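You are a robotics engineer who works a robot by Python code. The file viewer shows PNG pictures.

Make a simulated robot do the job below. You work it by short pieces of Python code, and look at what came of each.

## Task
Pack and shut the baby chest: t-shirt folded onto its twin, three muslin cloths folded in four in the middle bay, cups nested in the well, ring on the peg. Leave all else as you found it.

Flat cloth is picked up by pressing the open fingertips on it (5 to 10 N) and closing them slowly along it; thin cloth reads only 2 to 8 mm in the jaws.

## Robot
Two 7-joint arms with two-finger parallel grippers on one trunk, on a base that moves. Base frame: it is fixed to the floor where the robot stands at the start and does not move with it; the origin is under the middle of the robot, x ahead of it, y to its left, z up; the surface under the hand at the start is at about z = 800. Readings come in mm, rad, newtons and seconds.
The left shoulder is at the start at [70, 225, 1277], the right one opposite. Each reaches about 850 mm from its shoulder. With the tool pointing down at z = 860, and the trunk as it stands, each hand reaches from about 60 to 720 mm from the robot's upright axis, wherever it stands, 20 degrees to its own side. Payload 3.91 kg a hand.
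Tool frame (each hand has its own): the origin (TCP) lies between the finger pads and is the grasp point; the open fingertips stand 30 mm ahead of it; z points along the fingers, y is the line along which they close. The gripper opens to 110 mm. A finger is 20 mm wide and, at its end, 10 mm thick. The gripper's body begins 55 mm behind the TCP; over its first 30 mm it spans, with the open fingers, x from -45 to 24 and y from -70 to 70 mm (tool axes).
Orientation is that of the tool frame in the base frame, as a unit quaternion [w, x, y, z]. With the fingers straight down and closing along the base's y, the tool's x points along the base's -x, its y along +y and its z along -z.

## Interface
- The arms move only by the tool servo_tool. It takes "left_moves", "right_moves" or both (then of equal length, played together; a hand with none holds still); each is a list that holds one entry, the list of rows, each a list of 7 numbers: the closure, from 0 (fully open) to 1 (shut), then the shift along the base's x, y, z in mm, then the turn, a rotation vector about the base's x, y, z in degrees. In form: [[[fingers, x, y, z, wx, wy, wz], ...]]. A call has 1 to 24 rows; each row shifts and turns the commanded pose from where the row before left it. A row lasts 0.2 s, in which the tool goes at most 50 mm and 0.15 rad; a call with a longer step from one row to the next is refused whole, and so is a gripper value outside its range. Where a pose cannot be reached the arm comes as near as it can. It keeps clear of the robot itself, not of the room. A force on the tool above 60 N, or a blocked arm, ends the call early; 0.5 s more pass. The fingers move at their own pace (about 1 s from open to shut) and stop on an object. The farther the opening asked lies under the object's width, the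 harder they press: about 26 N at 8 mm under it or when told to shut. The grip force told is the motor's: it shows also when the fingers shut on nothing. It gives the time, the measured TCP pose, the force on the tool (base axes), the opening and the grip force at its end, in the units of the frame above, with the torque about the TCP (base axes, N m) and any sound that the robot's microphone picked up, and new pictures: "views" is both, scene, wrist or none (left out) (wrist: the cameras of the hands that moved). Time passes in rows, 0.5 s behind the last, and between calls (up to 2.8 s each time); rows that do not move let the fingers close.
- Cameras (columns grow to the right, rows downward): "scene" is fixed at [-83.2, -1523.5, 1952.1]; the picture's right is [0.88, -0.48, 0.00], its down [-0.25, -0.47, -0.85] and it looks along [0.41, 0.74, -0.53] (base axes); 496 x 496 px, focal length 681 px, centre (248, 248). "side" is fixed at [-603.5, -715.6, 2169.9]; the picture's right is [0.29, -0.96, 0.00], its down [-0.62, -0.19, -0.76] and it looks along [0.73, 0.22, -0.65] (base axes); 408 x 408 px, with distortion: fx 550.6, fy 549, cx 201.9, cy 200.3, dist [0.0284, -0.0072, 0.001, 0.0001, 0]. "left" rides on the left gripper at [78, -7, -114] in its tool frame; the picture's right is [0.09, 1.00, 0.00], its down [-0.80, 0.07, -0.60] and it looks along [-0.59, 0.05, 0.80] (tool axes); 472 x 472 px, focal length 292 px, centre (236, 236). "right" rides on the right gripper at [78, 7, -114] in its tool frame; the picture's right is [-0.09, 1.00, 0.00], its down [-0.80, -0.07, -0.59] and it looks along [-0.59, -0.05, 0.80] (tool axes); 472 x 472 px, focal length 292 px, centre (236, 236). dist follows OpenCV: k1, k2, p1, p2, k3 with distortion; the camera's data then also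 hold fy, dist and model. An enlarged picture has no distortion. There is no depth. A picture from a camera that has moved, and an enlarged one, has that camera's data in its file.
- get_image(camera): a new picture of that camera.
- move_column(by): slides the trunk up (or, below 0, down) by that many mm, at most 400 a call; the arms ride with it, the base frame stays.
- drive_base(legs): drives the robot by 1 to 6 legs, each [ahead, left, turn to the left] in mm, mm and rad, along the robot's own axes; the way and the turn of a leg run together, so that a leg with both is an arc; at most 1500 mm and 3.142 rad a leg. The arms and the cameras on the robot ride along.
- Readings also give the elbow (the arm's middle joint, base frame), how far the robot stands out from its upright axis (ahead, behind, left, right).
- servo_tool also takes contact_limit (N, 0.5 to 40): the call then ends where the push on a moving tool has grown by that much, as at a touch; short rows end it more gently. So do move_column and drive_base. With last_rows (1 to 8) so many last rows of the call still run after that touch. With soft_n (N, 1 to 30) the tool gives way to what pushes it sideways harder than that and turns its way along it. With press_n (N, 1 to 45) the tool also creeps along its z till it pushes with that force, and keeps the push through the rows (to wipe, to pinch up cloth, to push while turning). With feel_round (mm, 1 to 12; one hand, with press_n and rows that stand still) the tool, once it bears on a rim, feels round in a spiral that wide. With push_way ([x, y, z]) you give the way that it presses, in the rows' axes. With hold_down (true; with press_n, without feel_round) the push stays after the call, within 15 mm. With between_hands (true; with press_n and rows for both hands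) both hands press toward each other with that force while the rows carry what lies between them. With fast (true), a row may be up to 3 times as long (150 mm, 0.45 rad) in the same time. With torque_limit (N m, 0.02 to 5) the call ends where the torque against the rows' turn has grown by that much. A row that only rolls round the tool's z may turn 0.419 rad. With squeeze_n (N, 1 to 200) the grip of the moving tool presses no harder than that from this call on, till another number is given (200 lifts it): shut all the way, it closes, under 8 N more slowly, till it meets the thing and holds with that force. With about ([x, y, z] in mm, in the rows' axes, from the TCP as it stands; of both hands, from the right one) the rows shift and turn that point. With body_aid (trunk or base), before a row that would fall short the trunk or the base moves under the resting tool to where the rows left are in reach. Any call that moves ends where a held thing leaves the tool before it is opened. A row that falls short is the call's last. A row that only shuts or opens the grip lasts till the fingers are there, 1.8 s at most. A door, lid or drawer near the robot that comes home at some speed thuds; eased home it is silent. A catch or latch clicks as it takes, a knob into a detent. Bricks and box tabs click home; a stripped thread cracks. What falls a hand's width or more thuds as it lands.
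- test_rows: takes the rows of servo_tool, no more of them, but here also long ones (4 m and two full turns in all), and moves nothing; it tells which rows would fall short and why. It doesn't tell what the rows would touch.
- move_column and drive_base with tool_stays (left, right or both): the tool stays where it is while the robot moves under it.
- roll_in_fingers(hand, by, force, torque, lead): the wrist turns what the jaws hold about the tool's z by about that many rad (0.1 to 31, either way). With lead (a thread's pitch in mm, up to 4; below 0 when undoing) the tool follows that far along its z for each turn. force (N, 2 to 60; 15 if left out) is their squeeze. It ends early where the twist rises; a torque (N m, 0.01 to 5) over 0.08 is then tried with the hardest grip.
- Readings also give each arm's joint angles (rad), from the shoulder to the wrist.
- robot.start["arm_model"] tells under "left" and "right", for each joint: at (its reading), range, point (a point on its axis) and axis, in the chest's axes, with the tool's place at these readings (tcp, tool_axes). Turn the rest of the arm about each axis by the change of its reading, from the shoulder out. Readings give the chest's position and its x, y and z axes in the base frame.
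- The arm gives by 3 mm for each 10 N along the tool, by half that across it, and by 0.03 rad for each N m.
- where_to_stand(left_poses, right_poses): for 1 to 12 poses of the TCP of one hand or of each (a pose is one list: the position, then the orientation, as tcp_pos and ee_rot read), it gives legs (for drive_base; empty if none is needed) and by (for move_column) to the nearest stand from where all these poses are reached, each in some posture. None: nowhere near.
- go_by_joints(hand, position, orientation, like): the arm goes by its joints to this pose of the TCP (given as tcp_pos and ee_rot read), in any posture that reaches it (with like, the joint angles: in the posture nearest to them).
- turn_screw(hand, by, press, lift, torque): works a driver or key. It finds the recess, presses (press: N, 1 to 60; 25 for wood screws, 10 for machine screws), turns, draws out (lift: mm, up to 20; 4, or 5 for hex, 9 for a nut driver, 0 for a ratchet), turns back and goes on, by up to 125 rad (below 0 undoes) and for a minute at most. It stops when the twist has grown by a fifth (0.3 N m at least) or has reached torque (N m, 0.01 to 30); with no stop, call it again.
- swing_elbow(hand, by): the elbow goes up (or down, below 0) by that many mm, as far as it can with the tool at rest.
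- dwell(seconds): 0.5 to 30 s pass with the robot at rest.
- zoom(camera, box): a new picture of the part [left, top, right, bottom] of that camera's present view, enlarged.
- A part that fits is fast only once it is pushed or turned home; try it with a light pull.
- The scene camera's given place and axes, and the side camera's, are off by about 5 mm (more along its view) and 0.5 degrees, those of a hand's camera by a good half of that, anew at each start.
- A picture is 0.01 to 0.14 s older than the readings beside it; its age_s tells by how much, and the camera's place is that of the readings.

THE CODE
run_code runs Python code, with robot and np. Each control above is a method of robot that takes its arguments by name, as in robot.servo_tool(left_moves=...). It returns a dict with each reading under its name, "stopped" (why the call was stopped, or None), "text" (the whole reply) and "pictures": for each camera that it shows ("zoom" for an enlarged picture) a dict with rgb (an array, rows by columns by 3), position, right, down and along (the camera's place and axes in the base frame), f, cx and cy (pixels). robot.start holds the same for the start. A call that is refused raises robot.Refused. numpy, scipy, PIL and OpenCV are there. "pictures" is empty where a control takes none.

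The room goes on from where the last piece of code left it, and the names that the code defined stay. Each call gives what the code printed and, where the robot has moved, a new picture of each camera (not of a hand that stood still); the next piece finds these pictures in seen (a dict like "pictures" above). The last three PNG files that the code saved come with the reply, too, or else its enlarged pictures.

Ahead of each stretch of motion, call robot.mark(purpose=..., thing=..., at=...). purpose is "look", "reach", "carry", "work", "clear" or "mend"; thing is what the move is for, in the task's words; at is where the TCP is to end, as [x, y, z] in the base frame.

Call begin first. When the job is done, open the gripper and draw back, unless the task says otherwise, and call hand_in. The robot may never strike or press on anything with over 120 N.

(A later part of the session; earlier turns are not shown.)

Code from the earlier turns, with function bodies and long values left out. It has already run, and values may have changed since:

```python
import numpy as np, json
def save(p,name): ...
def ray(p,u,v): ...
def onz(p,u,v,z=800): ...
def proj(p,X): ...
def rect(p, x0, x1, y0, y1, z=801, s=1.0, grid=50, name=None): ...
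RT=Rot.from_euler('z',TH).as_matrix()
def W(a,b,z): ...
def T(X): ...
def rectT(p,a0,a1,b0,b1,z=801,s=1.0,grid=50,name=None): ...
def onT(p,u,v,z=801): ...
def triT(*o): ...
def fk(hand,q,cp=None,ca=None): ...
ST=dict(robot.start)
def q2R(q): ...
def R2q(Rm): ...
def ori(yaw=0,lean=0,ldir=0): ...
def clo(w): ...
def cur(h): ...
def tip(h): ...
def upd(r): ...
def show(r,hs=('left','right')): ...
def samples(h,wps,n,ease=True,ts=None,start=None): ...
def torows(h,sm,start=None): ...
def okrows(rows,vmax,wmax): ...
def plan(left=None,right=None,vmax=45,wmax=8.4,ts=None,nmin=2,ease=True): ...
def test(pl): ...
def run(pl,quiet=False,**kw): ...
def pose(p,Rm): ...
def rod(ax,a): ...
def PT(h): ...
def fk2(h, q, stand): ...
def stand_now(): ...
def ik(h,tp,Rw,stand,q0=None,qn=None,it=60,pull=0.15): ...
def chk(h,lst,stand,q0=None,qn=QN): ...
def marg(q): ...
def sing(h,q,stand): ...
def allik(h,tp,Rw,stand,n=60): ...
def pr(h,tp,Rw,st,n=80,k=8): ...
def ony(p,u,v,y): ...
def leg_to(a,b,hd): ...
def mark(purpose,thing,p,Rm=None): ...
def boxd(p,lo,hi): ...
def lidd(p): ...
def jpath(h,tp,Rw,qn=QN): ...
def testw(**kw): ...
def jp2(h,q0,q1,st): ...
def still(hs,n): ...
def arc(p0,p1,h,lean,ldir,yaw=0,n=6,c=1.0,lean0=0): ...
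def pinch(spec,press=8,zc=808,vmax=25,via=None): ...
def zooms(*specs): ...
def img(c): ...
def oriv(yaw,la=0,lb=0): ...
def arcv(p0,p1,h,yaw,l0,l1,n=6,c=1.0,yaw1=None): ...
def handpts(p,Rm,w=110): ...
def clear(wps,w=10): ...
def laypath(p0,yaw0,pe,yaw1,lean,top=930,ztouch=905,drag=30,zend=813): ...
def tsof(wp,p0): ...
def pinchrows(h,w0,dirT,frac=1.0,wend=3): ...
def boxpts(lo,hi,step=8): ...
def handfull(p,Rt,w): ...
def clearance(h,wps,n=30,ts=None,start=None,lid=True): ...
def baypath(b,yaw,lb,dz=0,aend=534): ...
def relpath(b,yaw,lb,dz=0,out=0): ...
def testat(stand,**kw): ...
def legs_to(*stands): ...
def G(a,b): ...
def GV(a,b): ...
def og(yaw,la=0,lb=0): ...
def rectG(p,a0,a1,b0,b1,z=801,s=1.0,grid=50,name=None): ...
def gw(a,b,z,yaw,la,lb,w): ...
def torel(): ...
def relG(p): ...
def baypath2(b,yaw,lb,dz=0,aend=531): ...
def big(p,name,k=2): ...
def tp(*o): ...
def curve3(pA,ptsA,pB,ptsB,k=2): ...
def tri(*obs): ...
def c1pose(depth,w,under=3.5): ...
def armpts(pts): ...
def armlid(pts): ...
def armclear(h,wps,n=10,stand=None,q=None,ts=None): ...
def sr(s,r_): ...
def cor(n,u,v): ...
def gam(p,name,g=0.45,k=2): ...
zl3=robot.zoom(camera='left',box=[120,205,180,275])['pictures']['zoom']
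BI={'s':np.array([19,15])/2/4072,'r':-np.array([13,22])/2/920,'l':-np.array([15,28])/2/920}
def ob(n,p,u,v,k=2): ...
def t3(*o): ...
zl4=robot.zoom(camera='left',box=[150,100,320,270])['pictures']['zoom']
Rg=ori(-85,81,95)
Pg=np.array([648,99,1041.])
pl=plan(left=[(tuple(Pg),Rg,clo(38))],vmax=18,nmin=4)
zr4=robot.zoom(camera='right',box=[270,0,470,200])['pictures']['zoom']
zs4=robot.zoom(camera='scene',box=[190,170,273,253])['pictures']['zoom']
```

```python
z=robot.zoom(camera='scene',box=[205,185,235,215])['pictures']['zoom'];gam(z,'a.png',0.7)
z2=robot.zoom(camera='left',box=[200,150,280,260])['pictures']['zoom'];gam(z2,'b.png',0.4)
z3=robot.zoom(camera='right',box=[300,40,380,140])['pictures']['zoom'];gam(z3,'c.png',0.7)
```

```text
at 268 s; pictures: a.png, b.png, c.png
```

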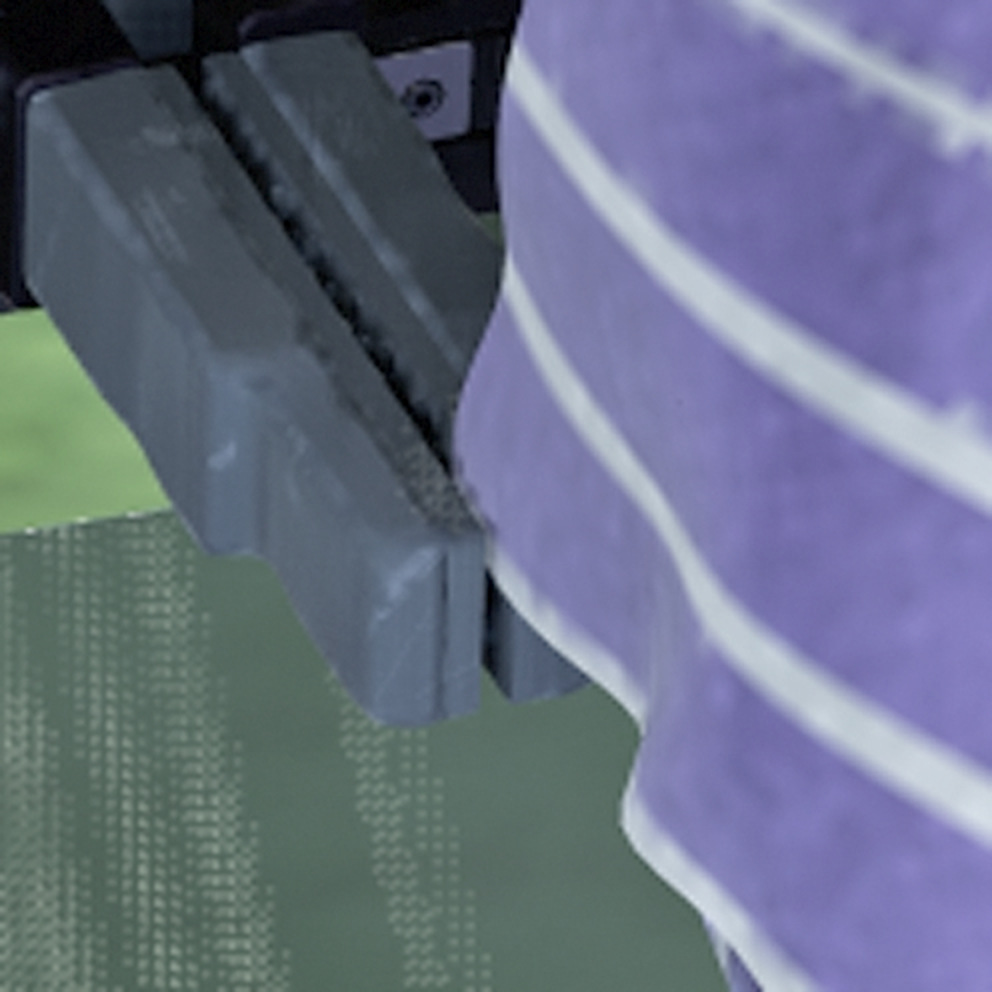

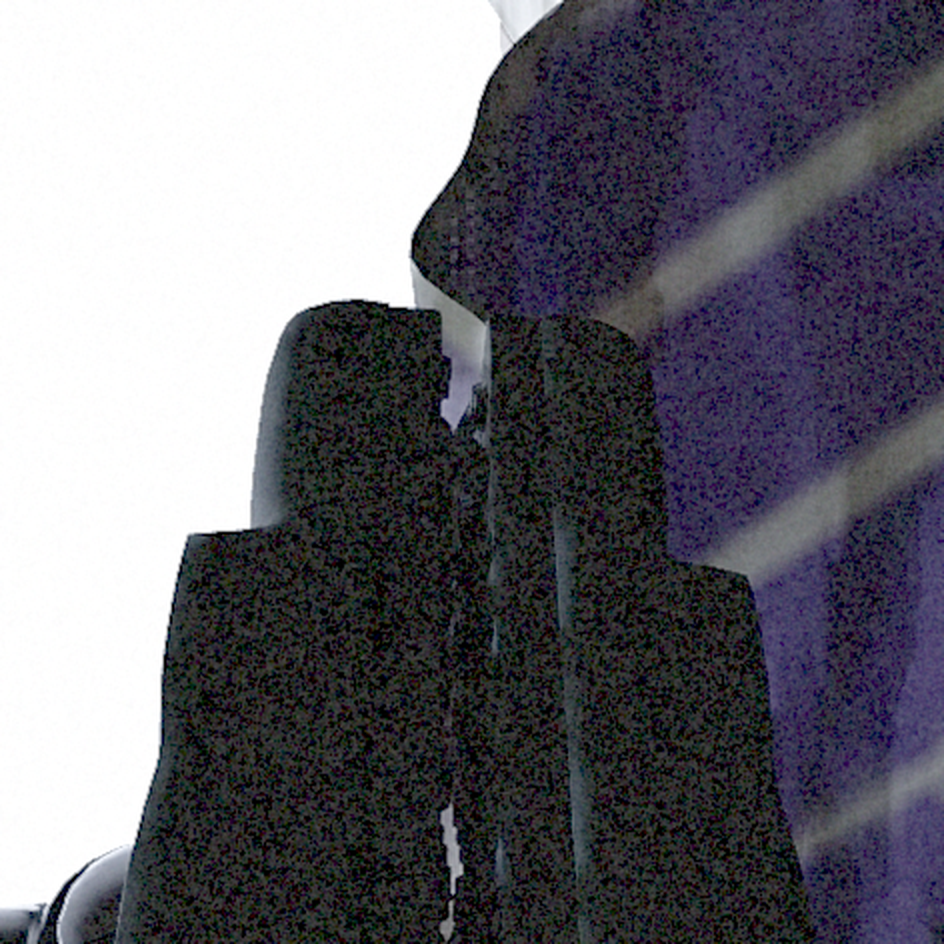

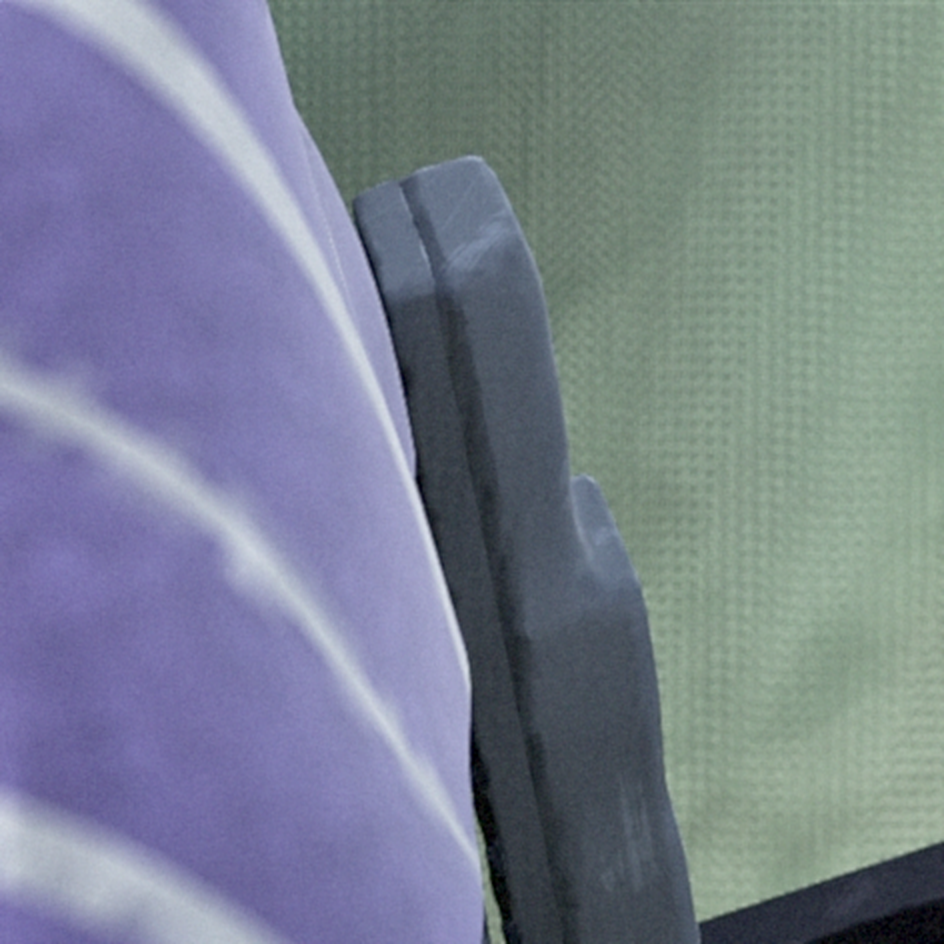

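```python
Pg=np.array([648.5,80,1058.5])
mark('reach','second corner of the purple muslin cloth',Pg,Rg)
pl=plan(left=[((648,97,1043),Rg,clo(30)),(tuple(Pg),Rg,clo(30))],vmax=12,nmin=4)
pl['left']=[[clo(30),0,0,0,0,0,0]]+[[clo(30)]+x[1:] for x in pl['left']]+[[clo(18),0,0,0,0,0,0],[1,0,0,0,0,0,0],[1,0,0,0,0,0,0]]
r=run(pl)
z=robot.zoom(camera='scene',box=[205,180,240,215])['pictures']['zoom'];gam(z,'a.png',0.7)
z2=robot.zoom(camera='left',box=[180,130,300,260])['pictures']['zoom'];gam(z2,'b.png',0.4)
```

```text
t 271.6 stopped None
left tip [ 649.    79.8 1058.4] F [-1.4  0.8 -0.4] w 1.9 gf 25.6 q [1.31, 1.35, -2.08, 2.14, 0.07, 0.62, 0.87] elb [ 447.2  531.8 1297. ]
["left joints allow a turn about the tool's z of: [3.84, -2.094]"]
at 272 s; pictures: scene, left, side, a.png, b.png
```

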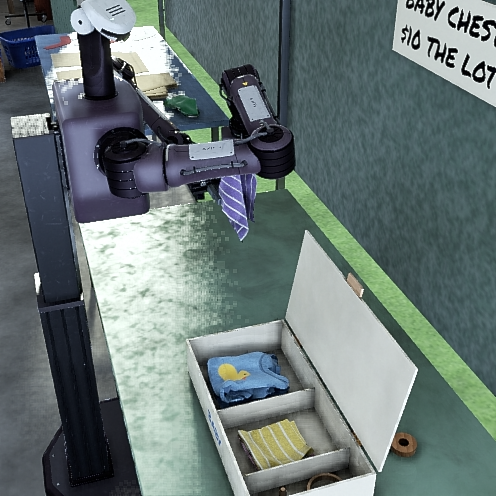

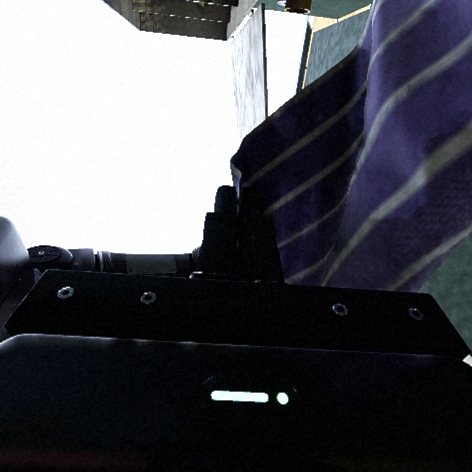

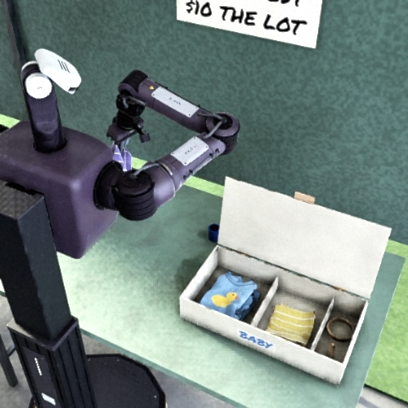

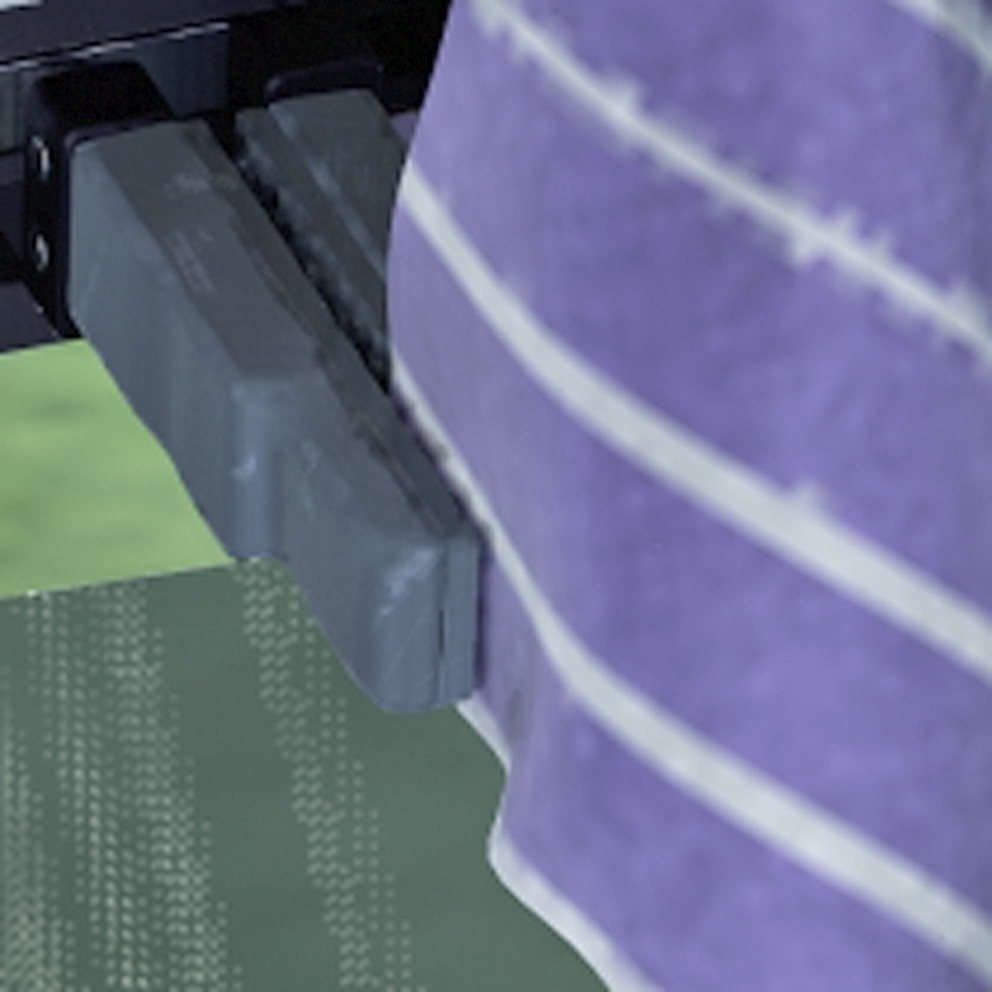

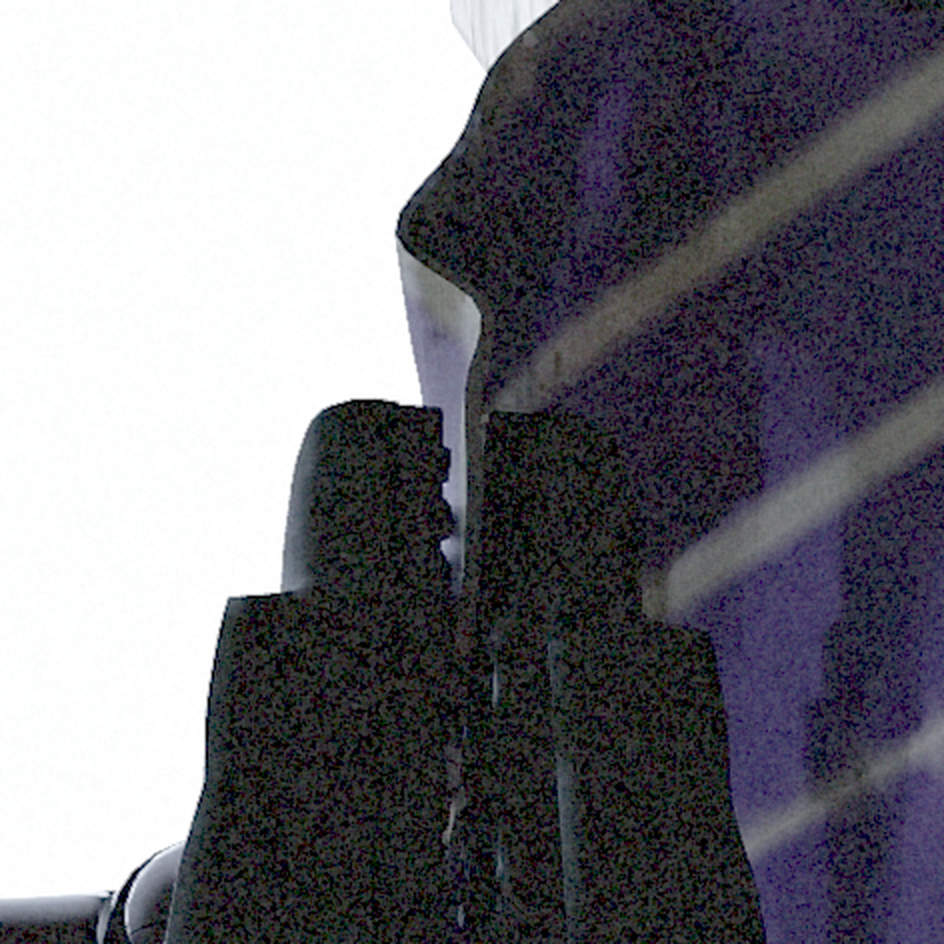

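```python
Lw=[((700,165,1078),ori(-88,45,100),1),((772,230,1075),oriv(-90,-10,8),1)]
Rw_=[((738,52,1125),oriv(84,-9,-16),1),((772,15,1075),oriv(90,-10,-10),1)]
pl=plan(left=Lw,right=Rw_,vmax=24,wmax=7,ts=[0.5,1]);t=test(pl)
if 'every row' in t['text']:
    mark('work','purple muslin cloth: spread it between the hands',(772,230,1075))
    r=run(pl)
    zs=robot.zoom(camera='scene',box=[190,160,310,280])['pictures']['zoom'];big(zs,'a.png')
```

```text
13 rows: every row is in reach
t 274.7 stopped None
left tip [ 772.6  227.2 1075.9] F [-2.5 -7.8  0.4] w 1.9 gf 25.6 q [1.93, 1.02, -1.88, 2.02, -1.27, 0.09, 1.01] elb [ 532.1  487.7 1384. ]
right tip [ 772.9   18.1 1074.8] F [ 1.5  9.7 -1.6] w 1.9 gf 25.8 q [1.87, 0.39, -1.8, 1.81, -1.19, 0.08, 1.43] elb [ 632.6 -303.8 1407. ]
["left joints allow a turn about the tool's z of: [4.014, -1.92]", "right joints allow a turn about the tool's z of: [1.571, -4.712]"]
at 275 s; pictures: scene, right, left, side, a.png
```

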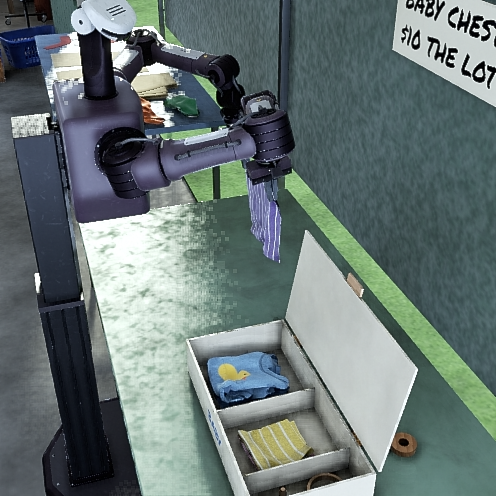

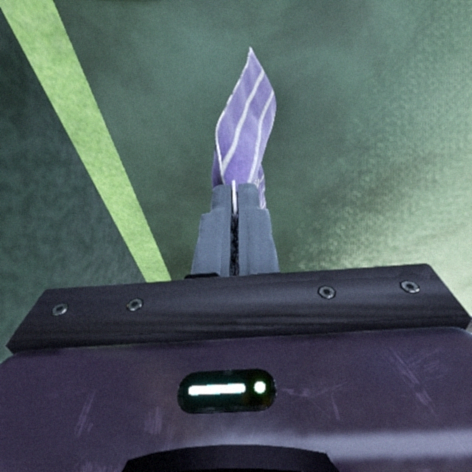

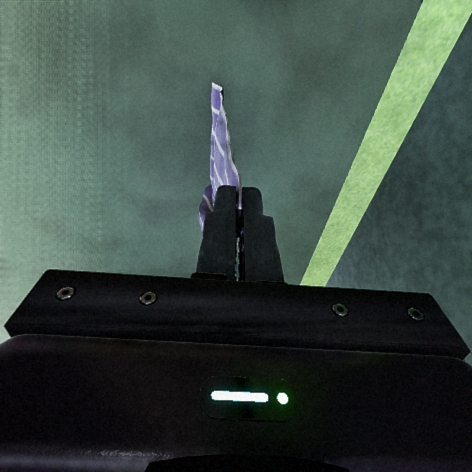

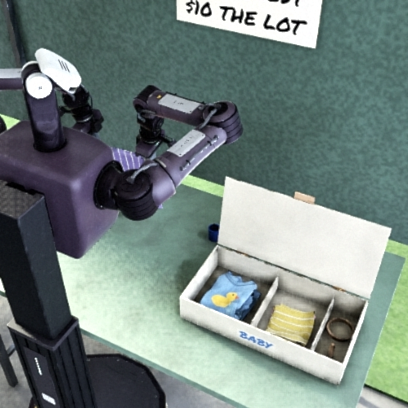

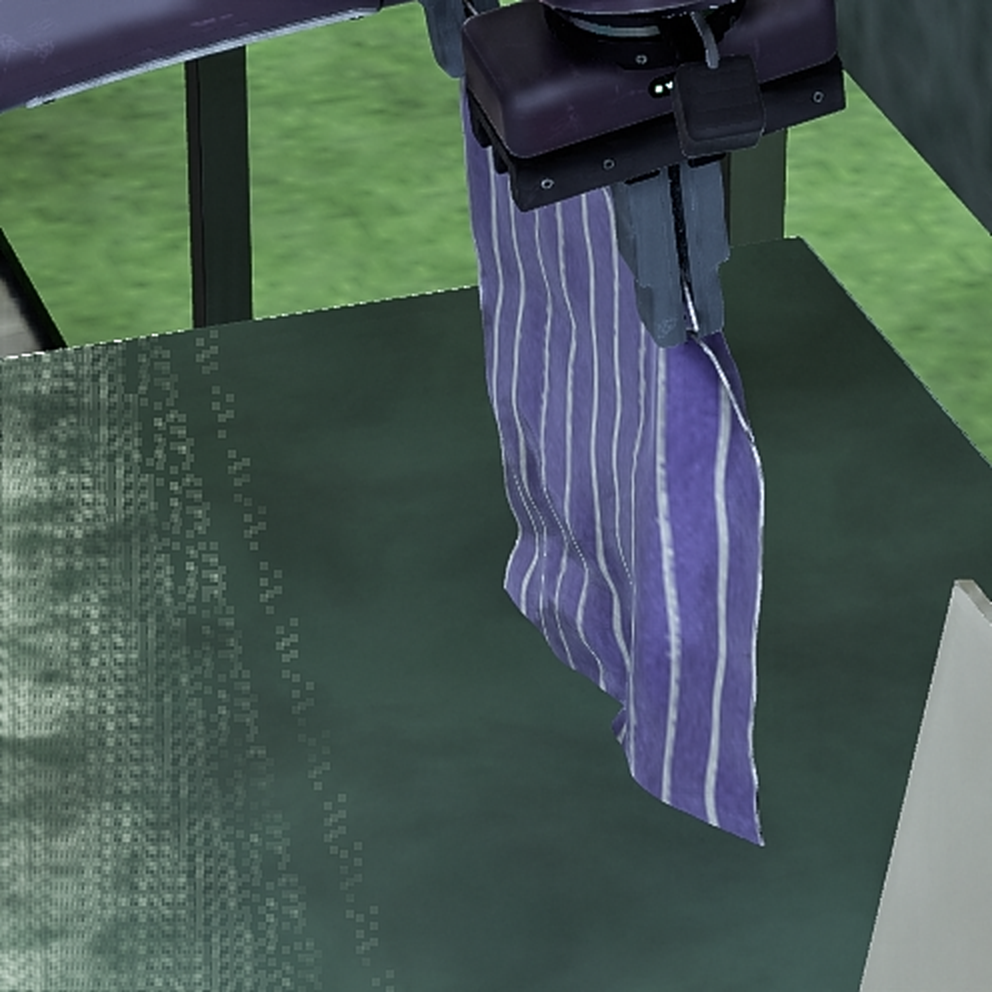

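```python
def layp(b,yaw,lb,L=32):
    pts=[(765,1036,10),(733,992,13),(664,925,20),(595,860,27),(550,823,L),(529,812,L)]
    return [((a,b,z),oriv(yaw,-l,lb),1) for a,z,l in pts]
def relp(b,yaw,lb,L=32):
    return [((520,b,814),oriv(yaw,-L+6,lb),clo(24)),((497,b,813),oriv(yaw,-L+12,lb),clo(26)),((484,b,816),oriv(yaw,-L+16,lb),clo(28)),((480,b,838),oriv(yaw,-L+20,lb),clo(32))]
Lw=layp(228,-90,6);Rw_=layp(22,90,-10)
pl=plan(left=Lw,right=Rw_,vmax=24,ts=tsof(Lw,tip('left')));test(pl)
testw(left=Lw+relp(228,-90,6),right=Rw_+relp(22,90,-10))
armclear('right',Rw_+relp(22,90,-10),n=16)
st=stand_now()
q=np.array(ST['left_joint angles']);chk('left',[(w[0],w[1]) for w in Lw+relp(228,-90,6)],st,q,None)
q=np.array(ST['right_joint angles']);chk('right',[(w[0],w[1]) for w in Rw_+relp(22,90,-10)],st,q,None)
```

```text
18 rows: every row is in reach
every row is in reach
right arm-lid [200, 189, 178, 165, 151, 134, 115, 95, 75, 62, 59, 65, 65, 65, 72, 84] [0.92, 0.33, -1.96, 2.12, -1.16, -1.07, 1.63]
left (765, 228, 1036) err 0 0.00 [1.89, 0.98, -1.98, 2.01, -1.19, 0.01, 1.03] elb [ 545.   482.7 1379. ] j5 [ 713.3  258.4 1324.8]
left (733, 228, 992) err 0 0.00 [1.69, 1.08, -1.9, 2.13, -1.14, -0.21, 1.02] elb [ 527.5  499.7 1341.8] j5 [ 680.1  266.7 1278.4]
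left (664, 228, 925) err 0 0.00 [1.21, 1.26, -1.75, 2.31, -0.9, -0.64, 0.82] elb [ 470.6  525.3 1286.6] j5 [ 599.8  287.6 1194.8]
left (595, 228, 860) err 0 0.00 [0.58, 1.36, -1.74, 2.33, 0.09, -0.87, -0.0] elb [ 411.5  535.4 1258.4] j5 [ 474.6  312.  1091.9]
left (550, 228, 823) err 0 0.00 [0.16, 1.24, -1.68, 2.22, 0.72, -0.75, -0.51] elb [ 385.   523.7 1213.3] j5 [ 384.6  298.8 1037.2]
left (529, 228, 812) err 0 0.00 [-0.03, 1.21, -1.56, 2.19, 0.79, -0.69, -0.6] elb [ 365.2  519.9 1202.9] j5 [ 360.3  294.2 1027.8]
left (520, 228, 814) err 0 0.00 [-0.05, 1.26, -1.46, 2.24, 0.57, -0.77, -0.46] elb [ 365.4  526.7 1219. ] j5 [ 380.4  301.7 1043.6]
left (497, 228, 813) err 0 0.00 [-0.07, 1.31, -1.4, 2.28, 0.38, -0.82, -0.32] elb [ 365.3  531.1 1230.9] j5 [ 389.   307.2 1055. ]
left (484, 228, 816) err 0 0.00 [-0.08, 1.34, -1.35, 2.31, 0.21, -0.85, -0.19] elb [ 366.8  534.  1239.9] j5 [ 400.2  310.6 1065. ]
left (480, 228, 838) err 0 0.00 [-0.03, 1.4, -1.26, 2.39, -0.1, -0.88, 0.06] elb [ 373.   539.1 1259.1] j5 [ 428.2  313.2 1093.2]
right (765, 22, 1036) err 0 0.00 [1.86, 0.35, -1.93, 1.82, -1.06, 0.05, 1.46] elb [ 637.3 -292.1 1403.9] j5 [ 710.5  -28.5 1321.4]
right (733, 22, 992) err 0 0.00 [1.75, 0.37, -1.94, 1.93, -1.04, -0.17, 1.51] elb [ 642.7 -296.6 1371.3] j5 [ 679.5  -29.6 1276.7]
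right (664, 22, 925) err 0 0.00 [1.49, 0.35, -1.97, 2.07, -1.07, -0.63, 1.61] elb [ 645.8 -291.6 1297.1] j5 [ 610.   -25.4 1199.8]
right (595, 22, 860) err 0 0.00 [1.05, 0.4, -1.94, 2.07, -0.96, -1.16, 1.38] elb [ 600.7 -305.7 1180.2] j5 [ 543.   -35.6 1107.1]
right (550, 22, 823) err 0 0.00 [1.06, 0.25, -2.24, 2.03, -0.61, -1.35, 1.33] elb [ 609.5 -266.8 1173.1] j5 [ 486.3  -37.8 1054.8]
right (529, 22, 812) err 0 0.00 [1.03, 0.2, -2.3, 2.0, -0.6, -1.38, 1.38] elb [ 607.5 -251.  1164.5] j5 [ 467.7  -33.4 1043. ]
right (520, 22, 814) err 0 0.00 [0.98, 0.31, -2.19, 2.04, -0.6, -1.3, 1.25] elb [ 593.4 -283.1 1156.6] j5 [ 477.8  -43.6 1052.2]
right (497, 22, 813) err 0 0.00 [0.85, 0.42, -2.06, 2.07, -0.61, -1.26, 1.1] elb [ 562.9 -312.7 1135.4] j5 [ 475.1  -53.4 1053.6]
right (484, 22, 816) err 0 0.00 [0.7, 0.51, -1.9, 2.09, -0.65, -1.25, 0.97] elb [ 528.4 -334.7 1116.9] j5 [ 474.6  -60.9 1055.6]
right (480, 22, 838) err 0 0.00 [0.34, 0.58, -1.47, 2.15, -0.86, -1.31, 0.8] elb [ 448.3 -353.3 1083.4] j5 [ 482.2  -69.9 1070.9]
at 277 s; pictures: scene, side
```

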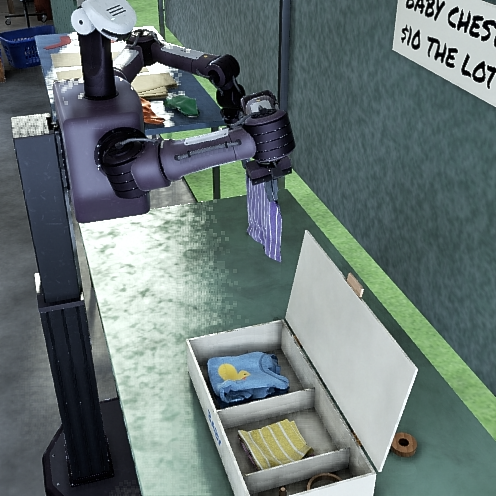

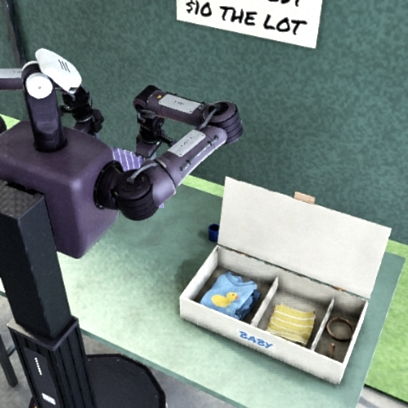

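```python
mark('work','purple muslin cloth: lay it flat on the table',(529,228,812))
r=run(pl)
zs=robot.zoom(camera='scene',box=[130,200,300,330])['pictures']['zoom'];big(zs,'a.png')
rectT(zs,440,840,-60,320,801,2.0,50,'b.png')
```

```text
t 281.3 stopped None
left tip [528.1 227.4 811.2] F [-2.  -3.8  1.1] w 1.9 gf 25.6 q [0.49, 1.17, -2.14, 2.18, 0.91, -0.75, -0.48] elb [ 421.1  513.  1206. ]
right tip [528.8  19.4 812.6] F [ 3.   7.  -0.8] w 1.9 gf 26.1 q [1.06, 0.04, -2.3, 1.96, -1.09, -1.33, 1.94] elb [ 615.6 -206.2 1170. ]
["left joints allow a turn about the tool's z of: [2.618, -3.491]", "right joints allow a turn about the tool's z of: [4.712, -1.047]"]
at 281 s; pictures: scene, right, left, side, a.png, b.png
```

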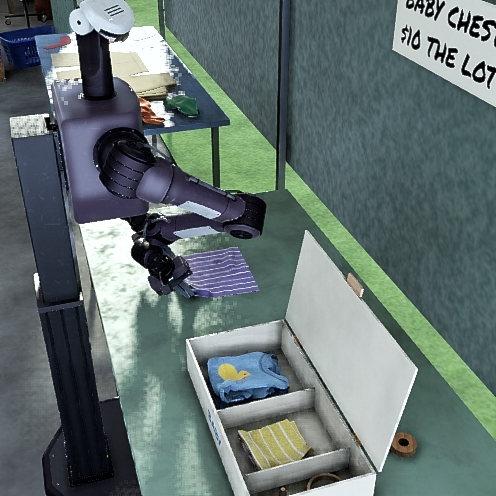

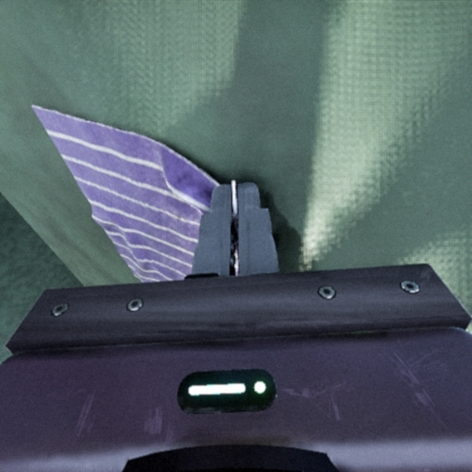

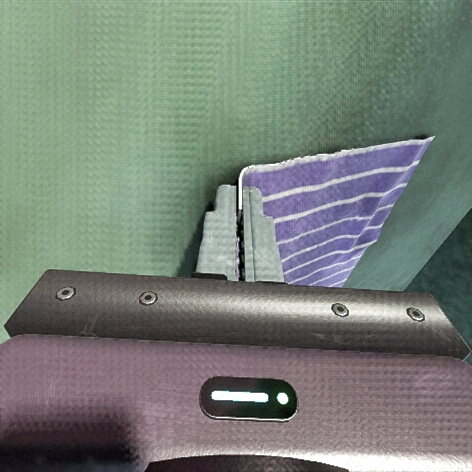

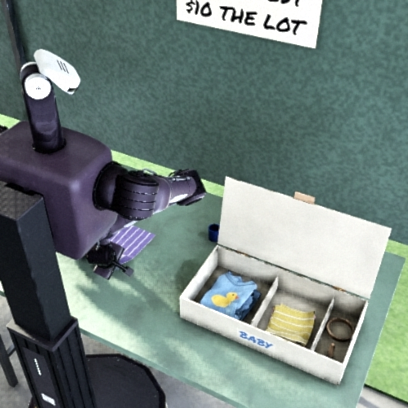

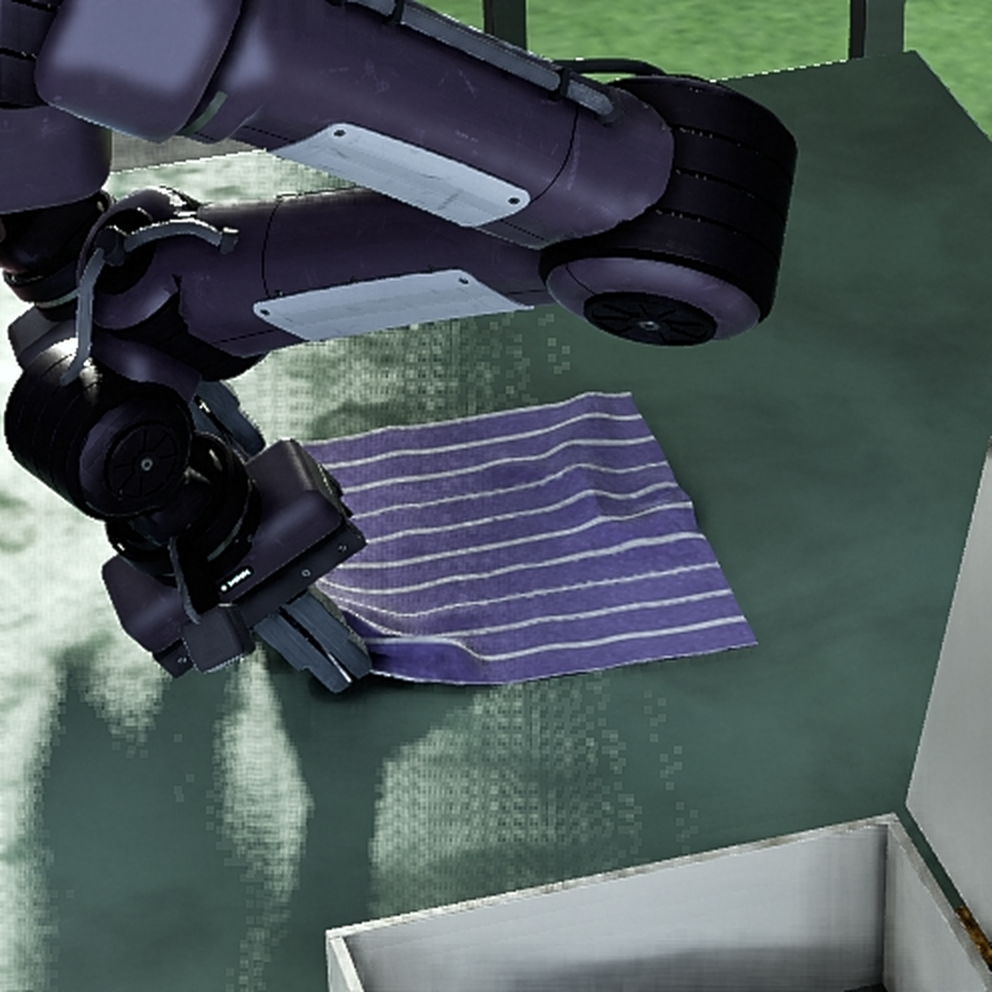

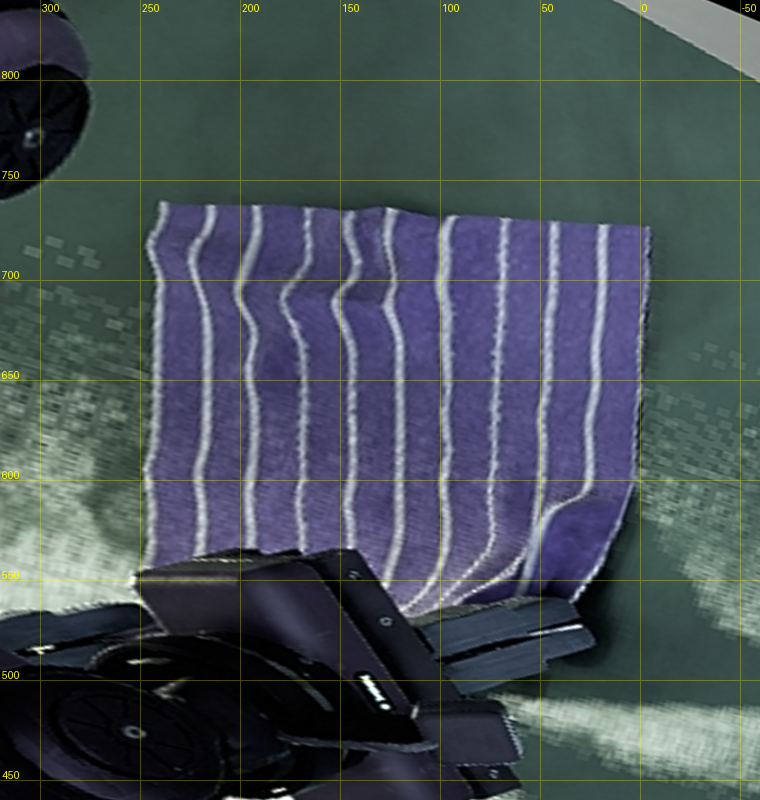

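```python
def relp(b,yaw,lb,L=32):
    return [((519,b,814),oriv(yaw,-L+4,lb),clo(24)),((492,b,812.5),oriv(yaw,-L+10,lb),clo(26)),((472,b,815),oriv(yaw,-L+16,lb),clo(28)),((465,b,842),oriv(yaw,-L+22,lb),clo(32))]
Lw=relp(228,-90,6)+[((585,200,895),oriv(-130,-4,4),clo(36)),((716,122,860),oriv(-180,0,3),clo(36))]
Rw_=relp(21,90,-10)+[((475,62,872),oriv(130,-4,-12),clo(36)),((500,120,866),oriv(180,0,-14),clo(36))]
ts=[0.12,0.24,0.33,0.44,0.72,1]
pl=plan(left=Lw,right=Rw_,vmax=36,ts=ts,nmin=20);test(pl)
def handgap(Lw,Rw_,ts=None,n=24):
    from scipy.spatial.distance import cdist
    o=[]
    for (x,Rr,c),(x2,R2,c2) in zip(samples('left',Lw,n,False,ts),samples('right',Rw_,n,False,ts)):
        o.append(round(cdist(handfull(T(x),RT.T@Rr,max(4,110*(1-c))),handfull(T(x2),RT.T@R2,max(4,110*(1-c2)))).min()))
    print('gap',o)
handgap(Lw,Rw_,ts);armclear('right',Rw_,n=12,ts=ts)
z=robot.zoom(camera='right',box=[150,130,300,290])['pictures']['zoom'];big(z,'a.png')
print(np.round(np.array(pl['right']),1))
```

```text
23 rows: every row is in reach
gap [125, 125, 125, 125, 126, 126, 127, 127, 128, 129, 126, 111, 96, 84, 75, 71, 70, 76, 71, 68, 61, 42, 42, 53]
right arm-lid [69, 66, 67, 68, 74, 67, 60, 59, 62, 67, 75, 84] [1.28, -0.0, -2.02, 1.94, -0.99, -0.5, 0.24]
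[[  1.   -0.2   0.4   0.6   0.1   0.6   0. ]
 [  0.9  -1.8   0.8   0.9   0.2   1.2   0.1]
 [  0.8  -4.    1.2   0.8   0.2   1.5   0.1]
 [  0.8  -5.8   1.4   0.3   0.3   2.    0.1]
 [  0.8 -10.    1.6  -0.3   0.4   2.3   0.2]
 [  0.8 -10.3   1.7   0.    0.4   2.3   0.2]
 [  0.8 -10.2   1.7   1.4   0.5   3.1   0.3]
 [  0.7  -6.5   1.1   2.6   0.5   3.    0.3]
 [  0.7  -2.8   0.2  11.3   0.4   2.5   0.2]
 [  0.7  -0.9   0.2  13.9   0.4   2.5   0.2]
 [  0.7   1.    1.4   7.8  -0.4   0.4   5.2]
 [  0.7   2.2   4.2   7.1  -0.5  -0.2   6.6]
 [  0.7   3.2   6.3   6.4  -0.5  -0.2   6.6]
 [  0.7   3.9   7.6   5.3  -0.5  -0.2   6.6]
 [  0.7   4.4   8.2   3.7  -0.5  -0.2   6.6]
 [  0.7   4.4   8.    1.7  -0.5  -0.2   6.6]
 [  0.7   4.3   7.4   0.   -0.3  -1.    7.9]
 [  0.7   5.    7.8  -0.2  -0.2  -1.2   8.2]
 [  0.7   5.8   8.3  -0.5  -0.2  -1.2   8.2]
 [  0.7   6.4   8.8  -0.9  -0.2  -1.2   8.2]
 [  0.7   6.9   9.2  -1.6  -0.2  -1.2   8.2]
 [  0.7   5.9   7.7  -1.8  -0.2  -1.    6.6]
 [  0.7   3.    3.9  -1.1  -0.1  -0.5   3.3]]
at 281 s; pictures: scene, side, a.png
```

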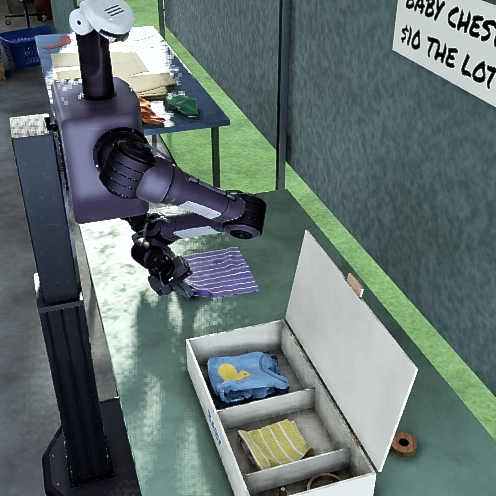

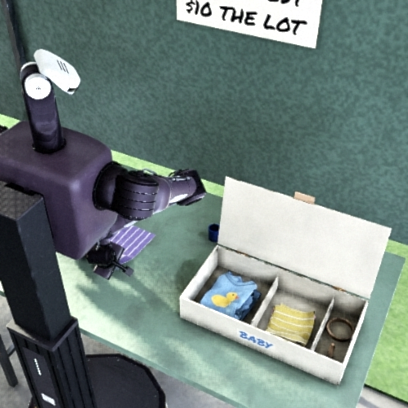

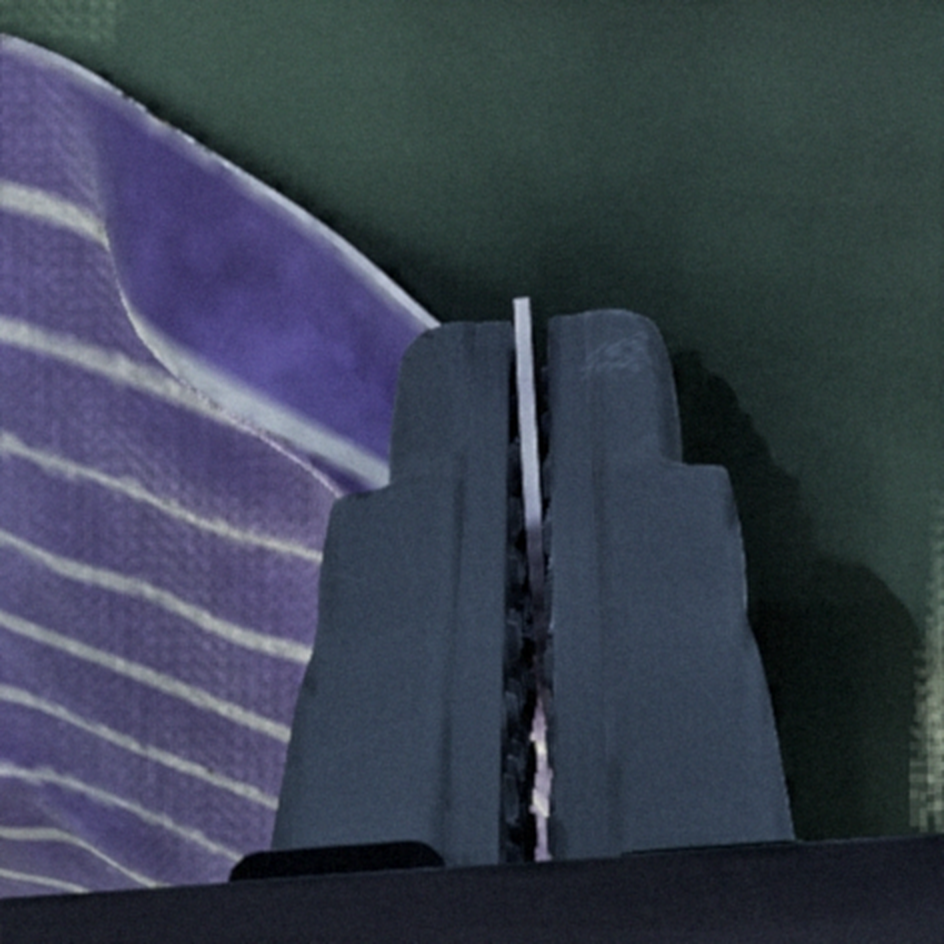

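```python
for h in pl:
    for i in range(3): pl[h][i][0]=clo(22)
mark('clear','purple muslin cloth: let go and hover for the first fold',(716,122,860))
r=run(pl)
zs=robot.zoom(camera='scene',box=[140,210,280,320])['pictures']['zoom'];big(zs,'a.png')
rectT(img('left'),440,840,-60,320,801,2.0,50,'b.png')
rectT(img('right'),440,840,-60,320,801,2.0,50,'c.png')
```

```text
t 287.6 stopped None
left tip [716.3 124.2 860.1] F [-1.9  1.9 -1. ] w 36.0 gf 0.0 q [1.2, 0.6, -1.68, 1.7, -1.24, -0.31, -0.52] elb [ 607.1  395.3 1234. ]
right tip [499.1 118.6 866.2] F [ 0.1  0.3 -0.2] w 36.0 gf 0.0 q [1.3, -0.02, -2.03, 1.95, -0.98, -0.5, 0.27] elb [ 645.7 -186.8 1239. ]
["left joints allow a turn about the tool's z of: [2.793, -3.665]", "right joints allow a turn about the tool's z of: [3.142, -2.269]"]
at 288 s; pictures: scene, right, left, side, a.png, b.png, c.png
```

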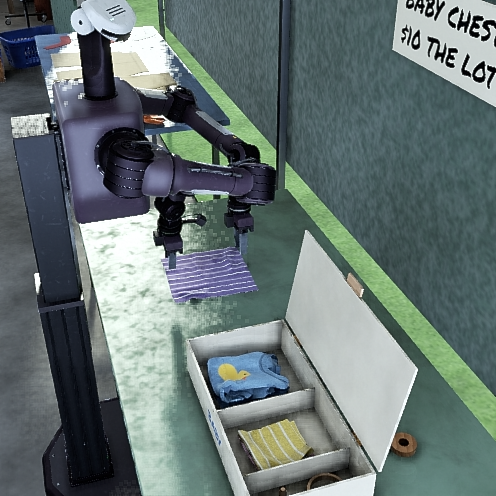

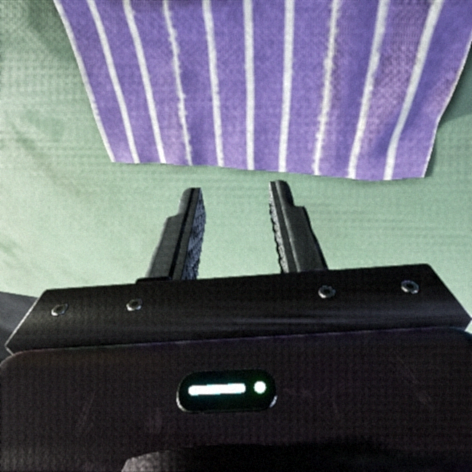

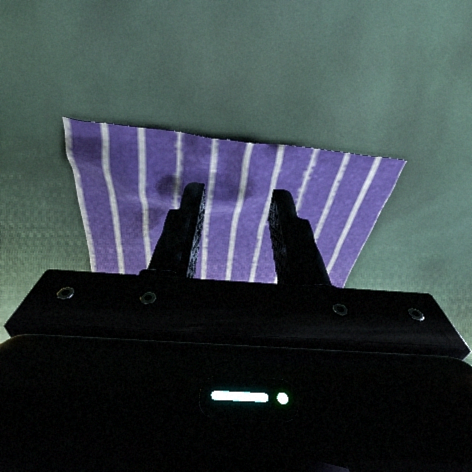

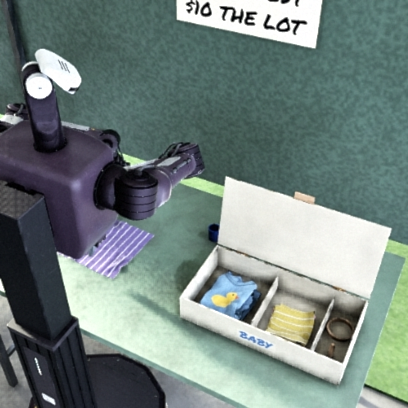

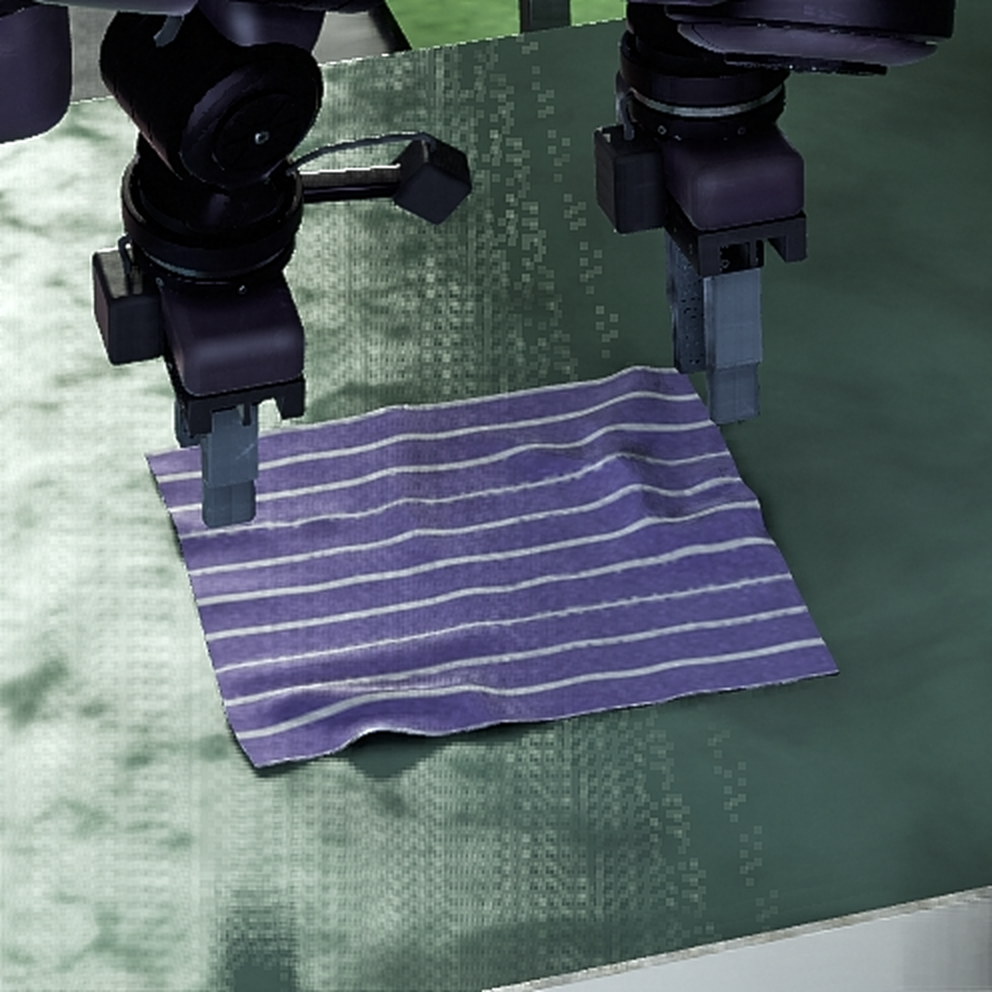

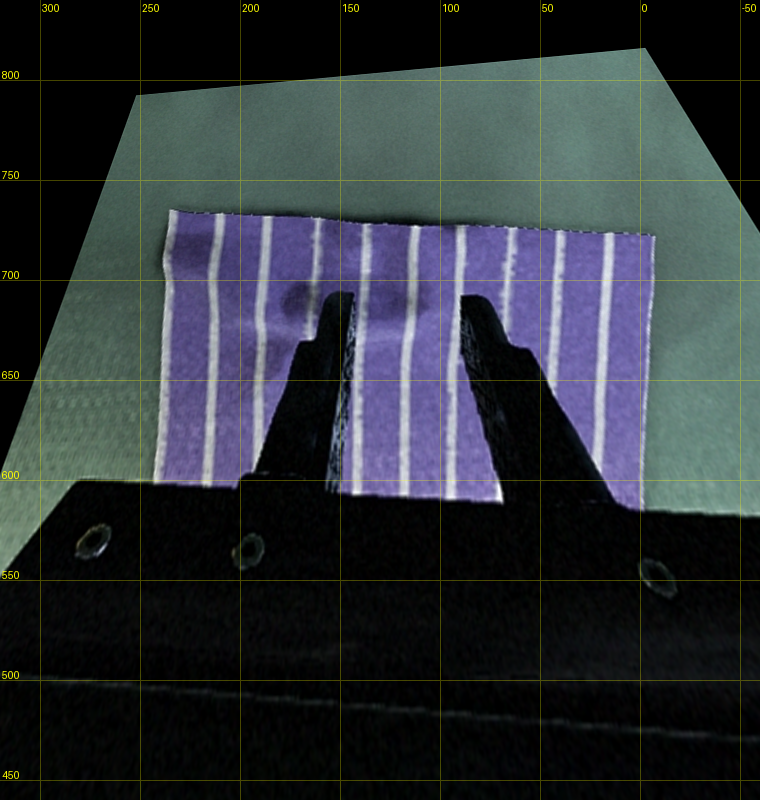

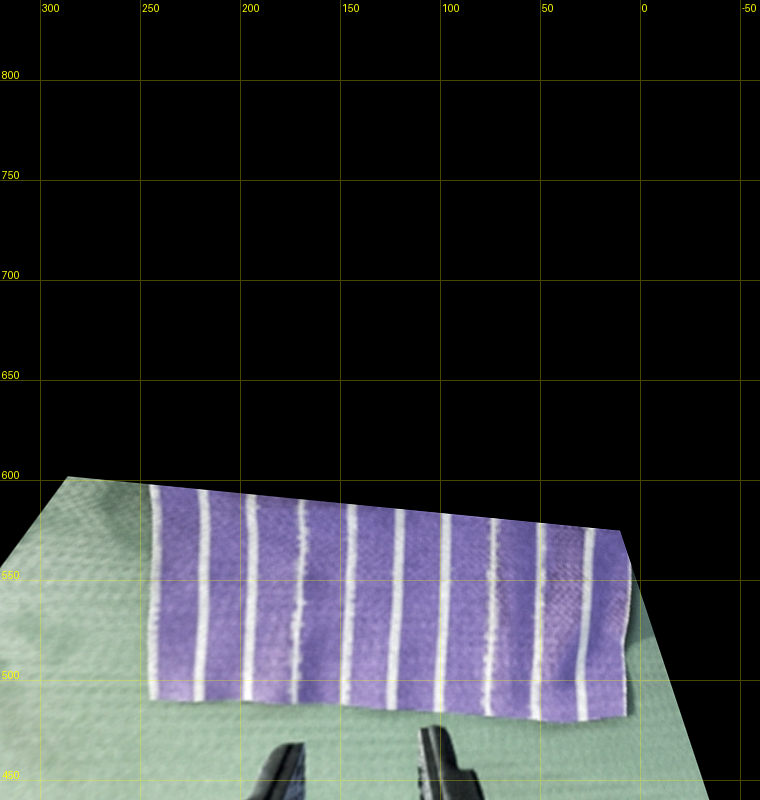

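```python
mark('reach','purple muslin cloth: middle of its near and far edges',(716,116,806))
r=pinch({'left':(716,116,oriv(-182,0,0),36,(0,1),0),'right':(505,125.5,oriv(178,0,0),36,(0,1),0)},press=8,zc=806)
```

```text
5 rows: every row is in reach
left pressed [716.1 116.4 801.5] [-0.8, 2.0, 7.7]
right pressed [505.  125.7 801.6] [0.7, 0.5, 2.8]
t 294.3 stopped None
left tip [716.7 115.9 801.5] F [0.4 1.4 8.6] w 2.4 gf 25.7 q [1.15, 0.48, -1.77, 1.51, -1.14, -0.36, -0.59] elb [ 616.1  361.3 1210. ]
right tip [505.2 126.  801.2] F [-0.2  0.1  9.1] w 2.4 gf 26.0 q [1.16, -0.26, -2.08, 1.55, -1.16, -0.39, 0.28] elb [ 618.1 -115.5 1204. ]
["left joints allow a turn about the tool's z of: [2.793, -3.84]", "right joints allow a turn about the tool's z of: [2.967, -0.698]"]
at 294 s; pictures: scene, right, left, side
```

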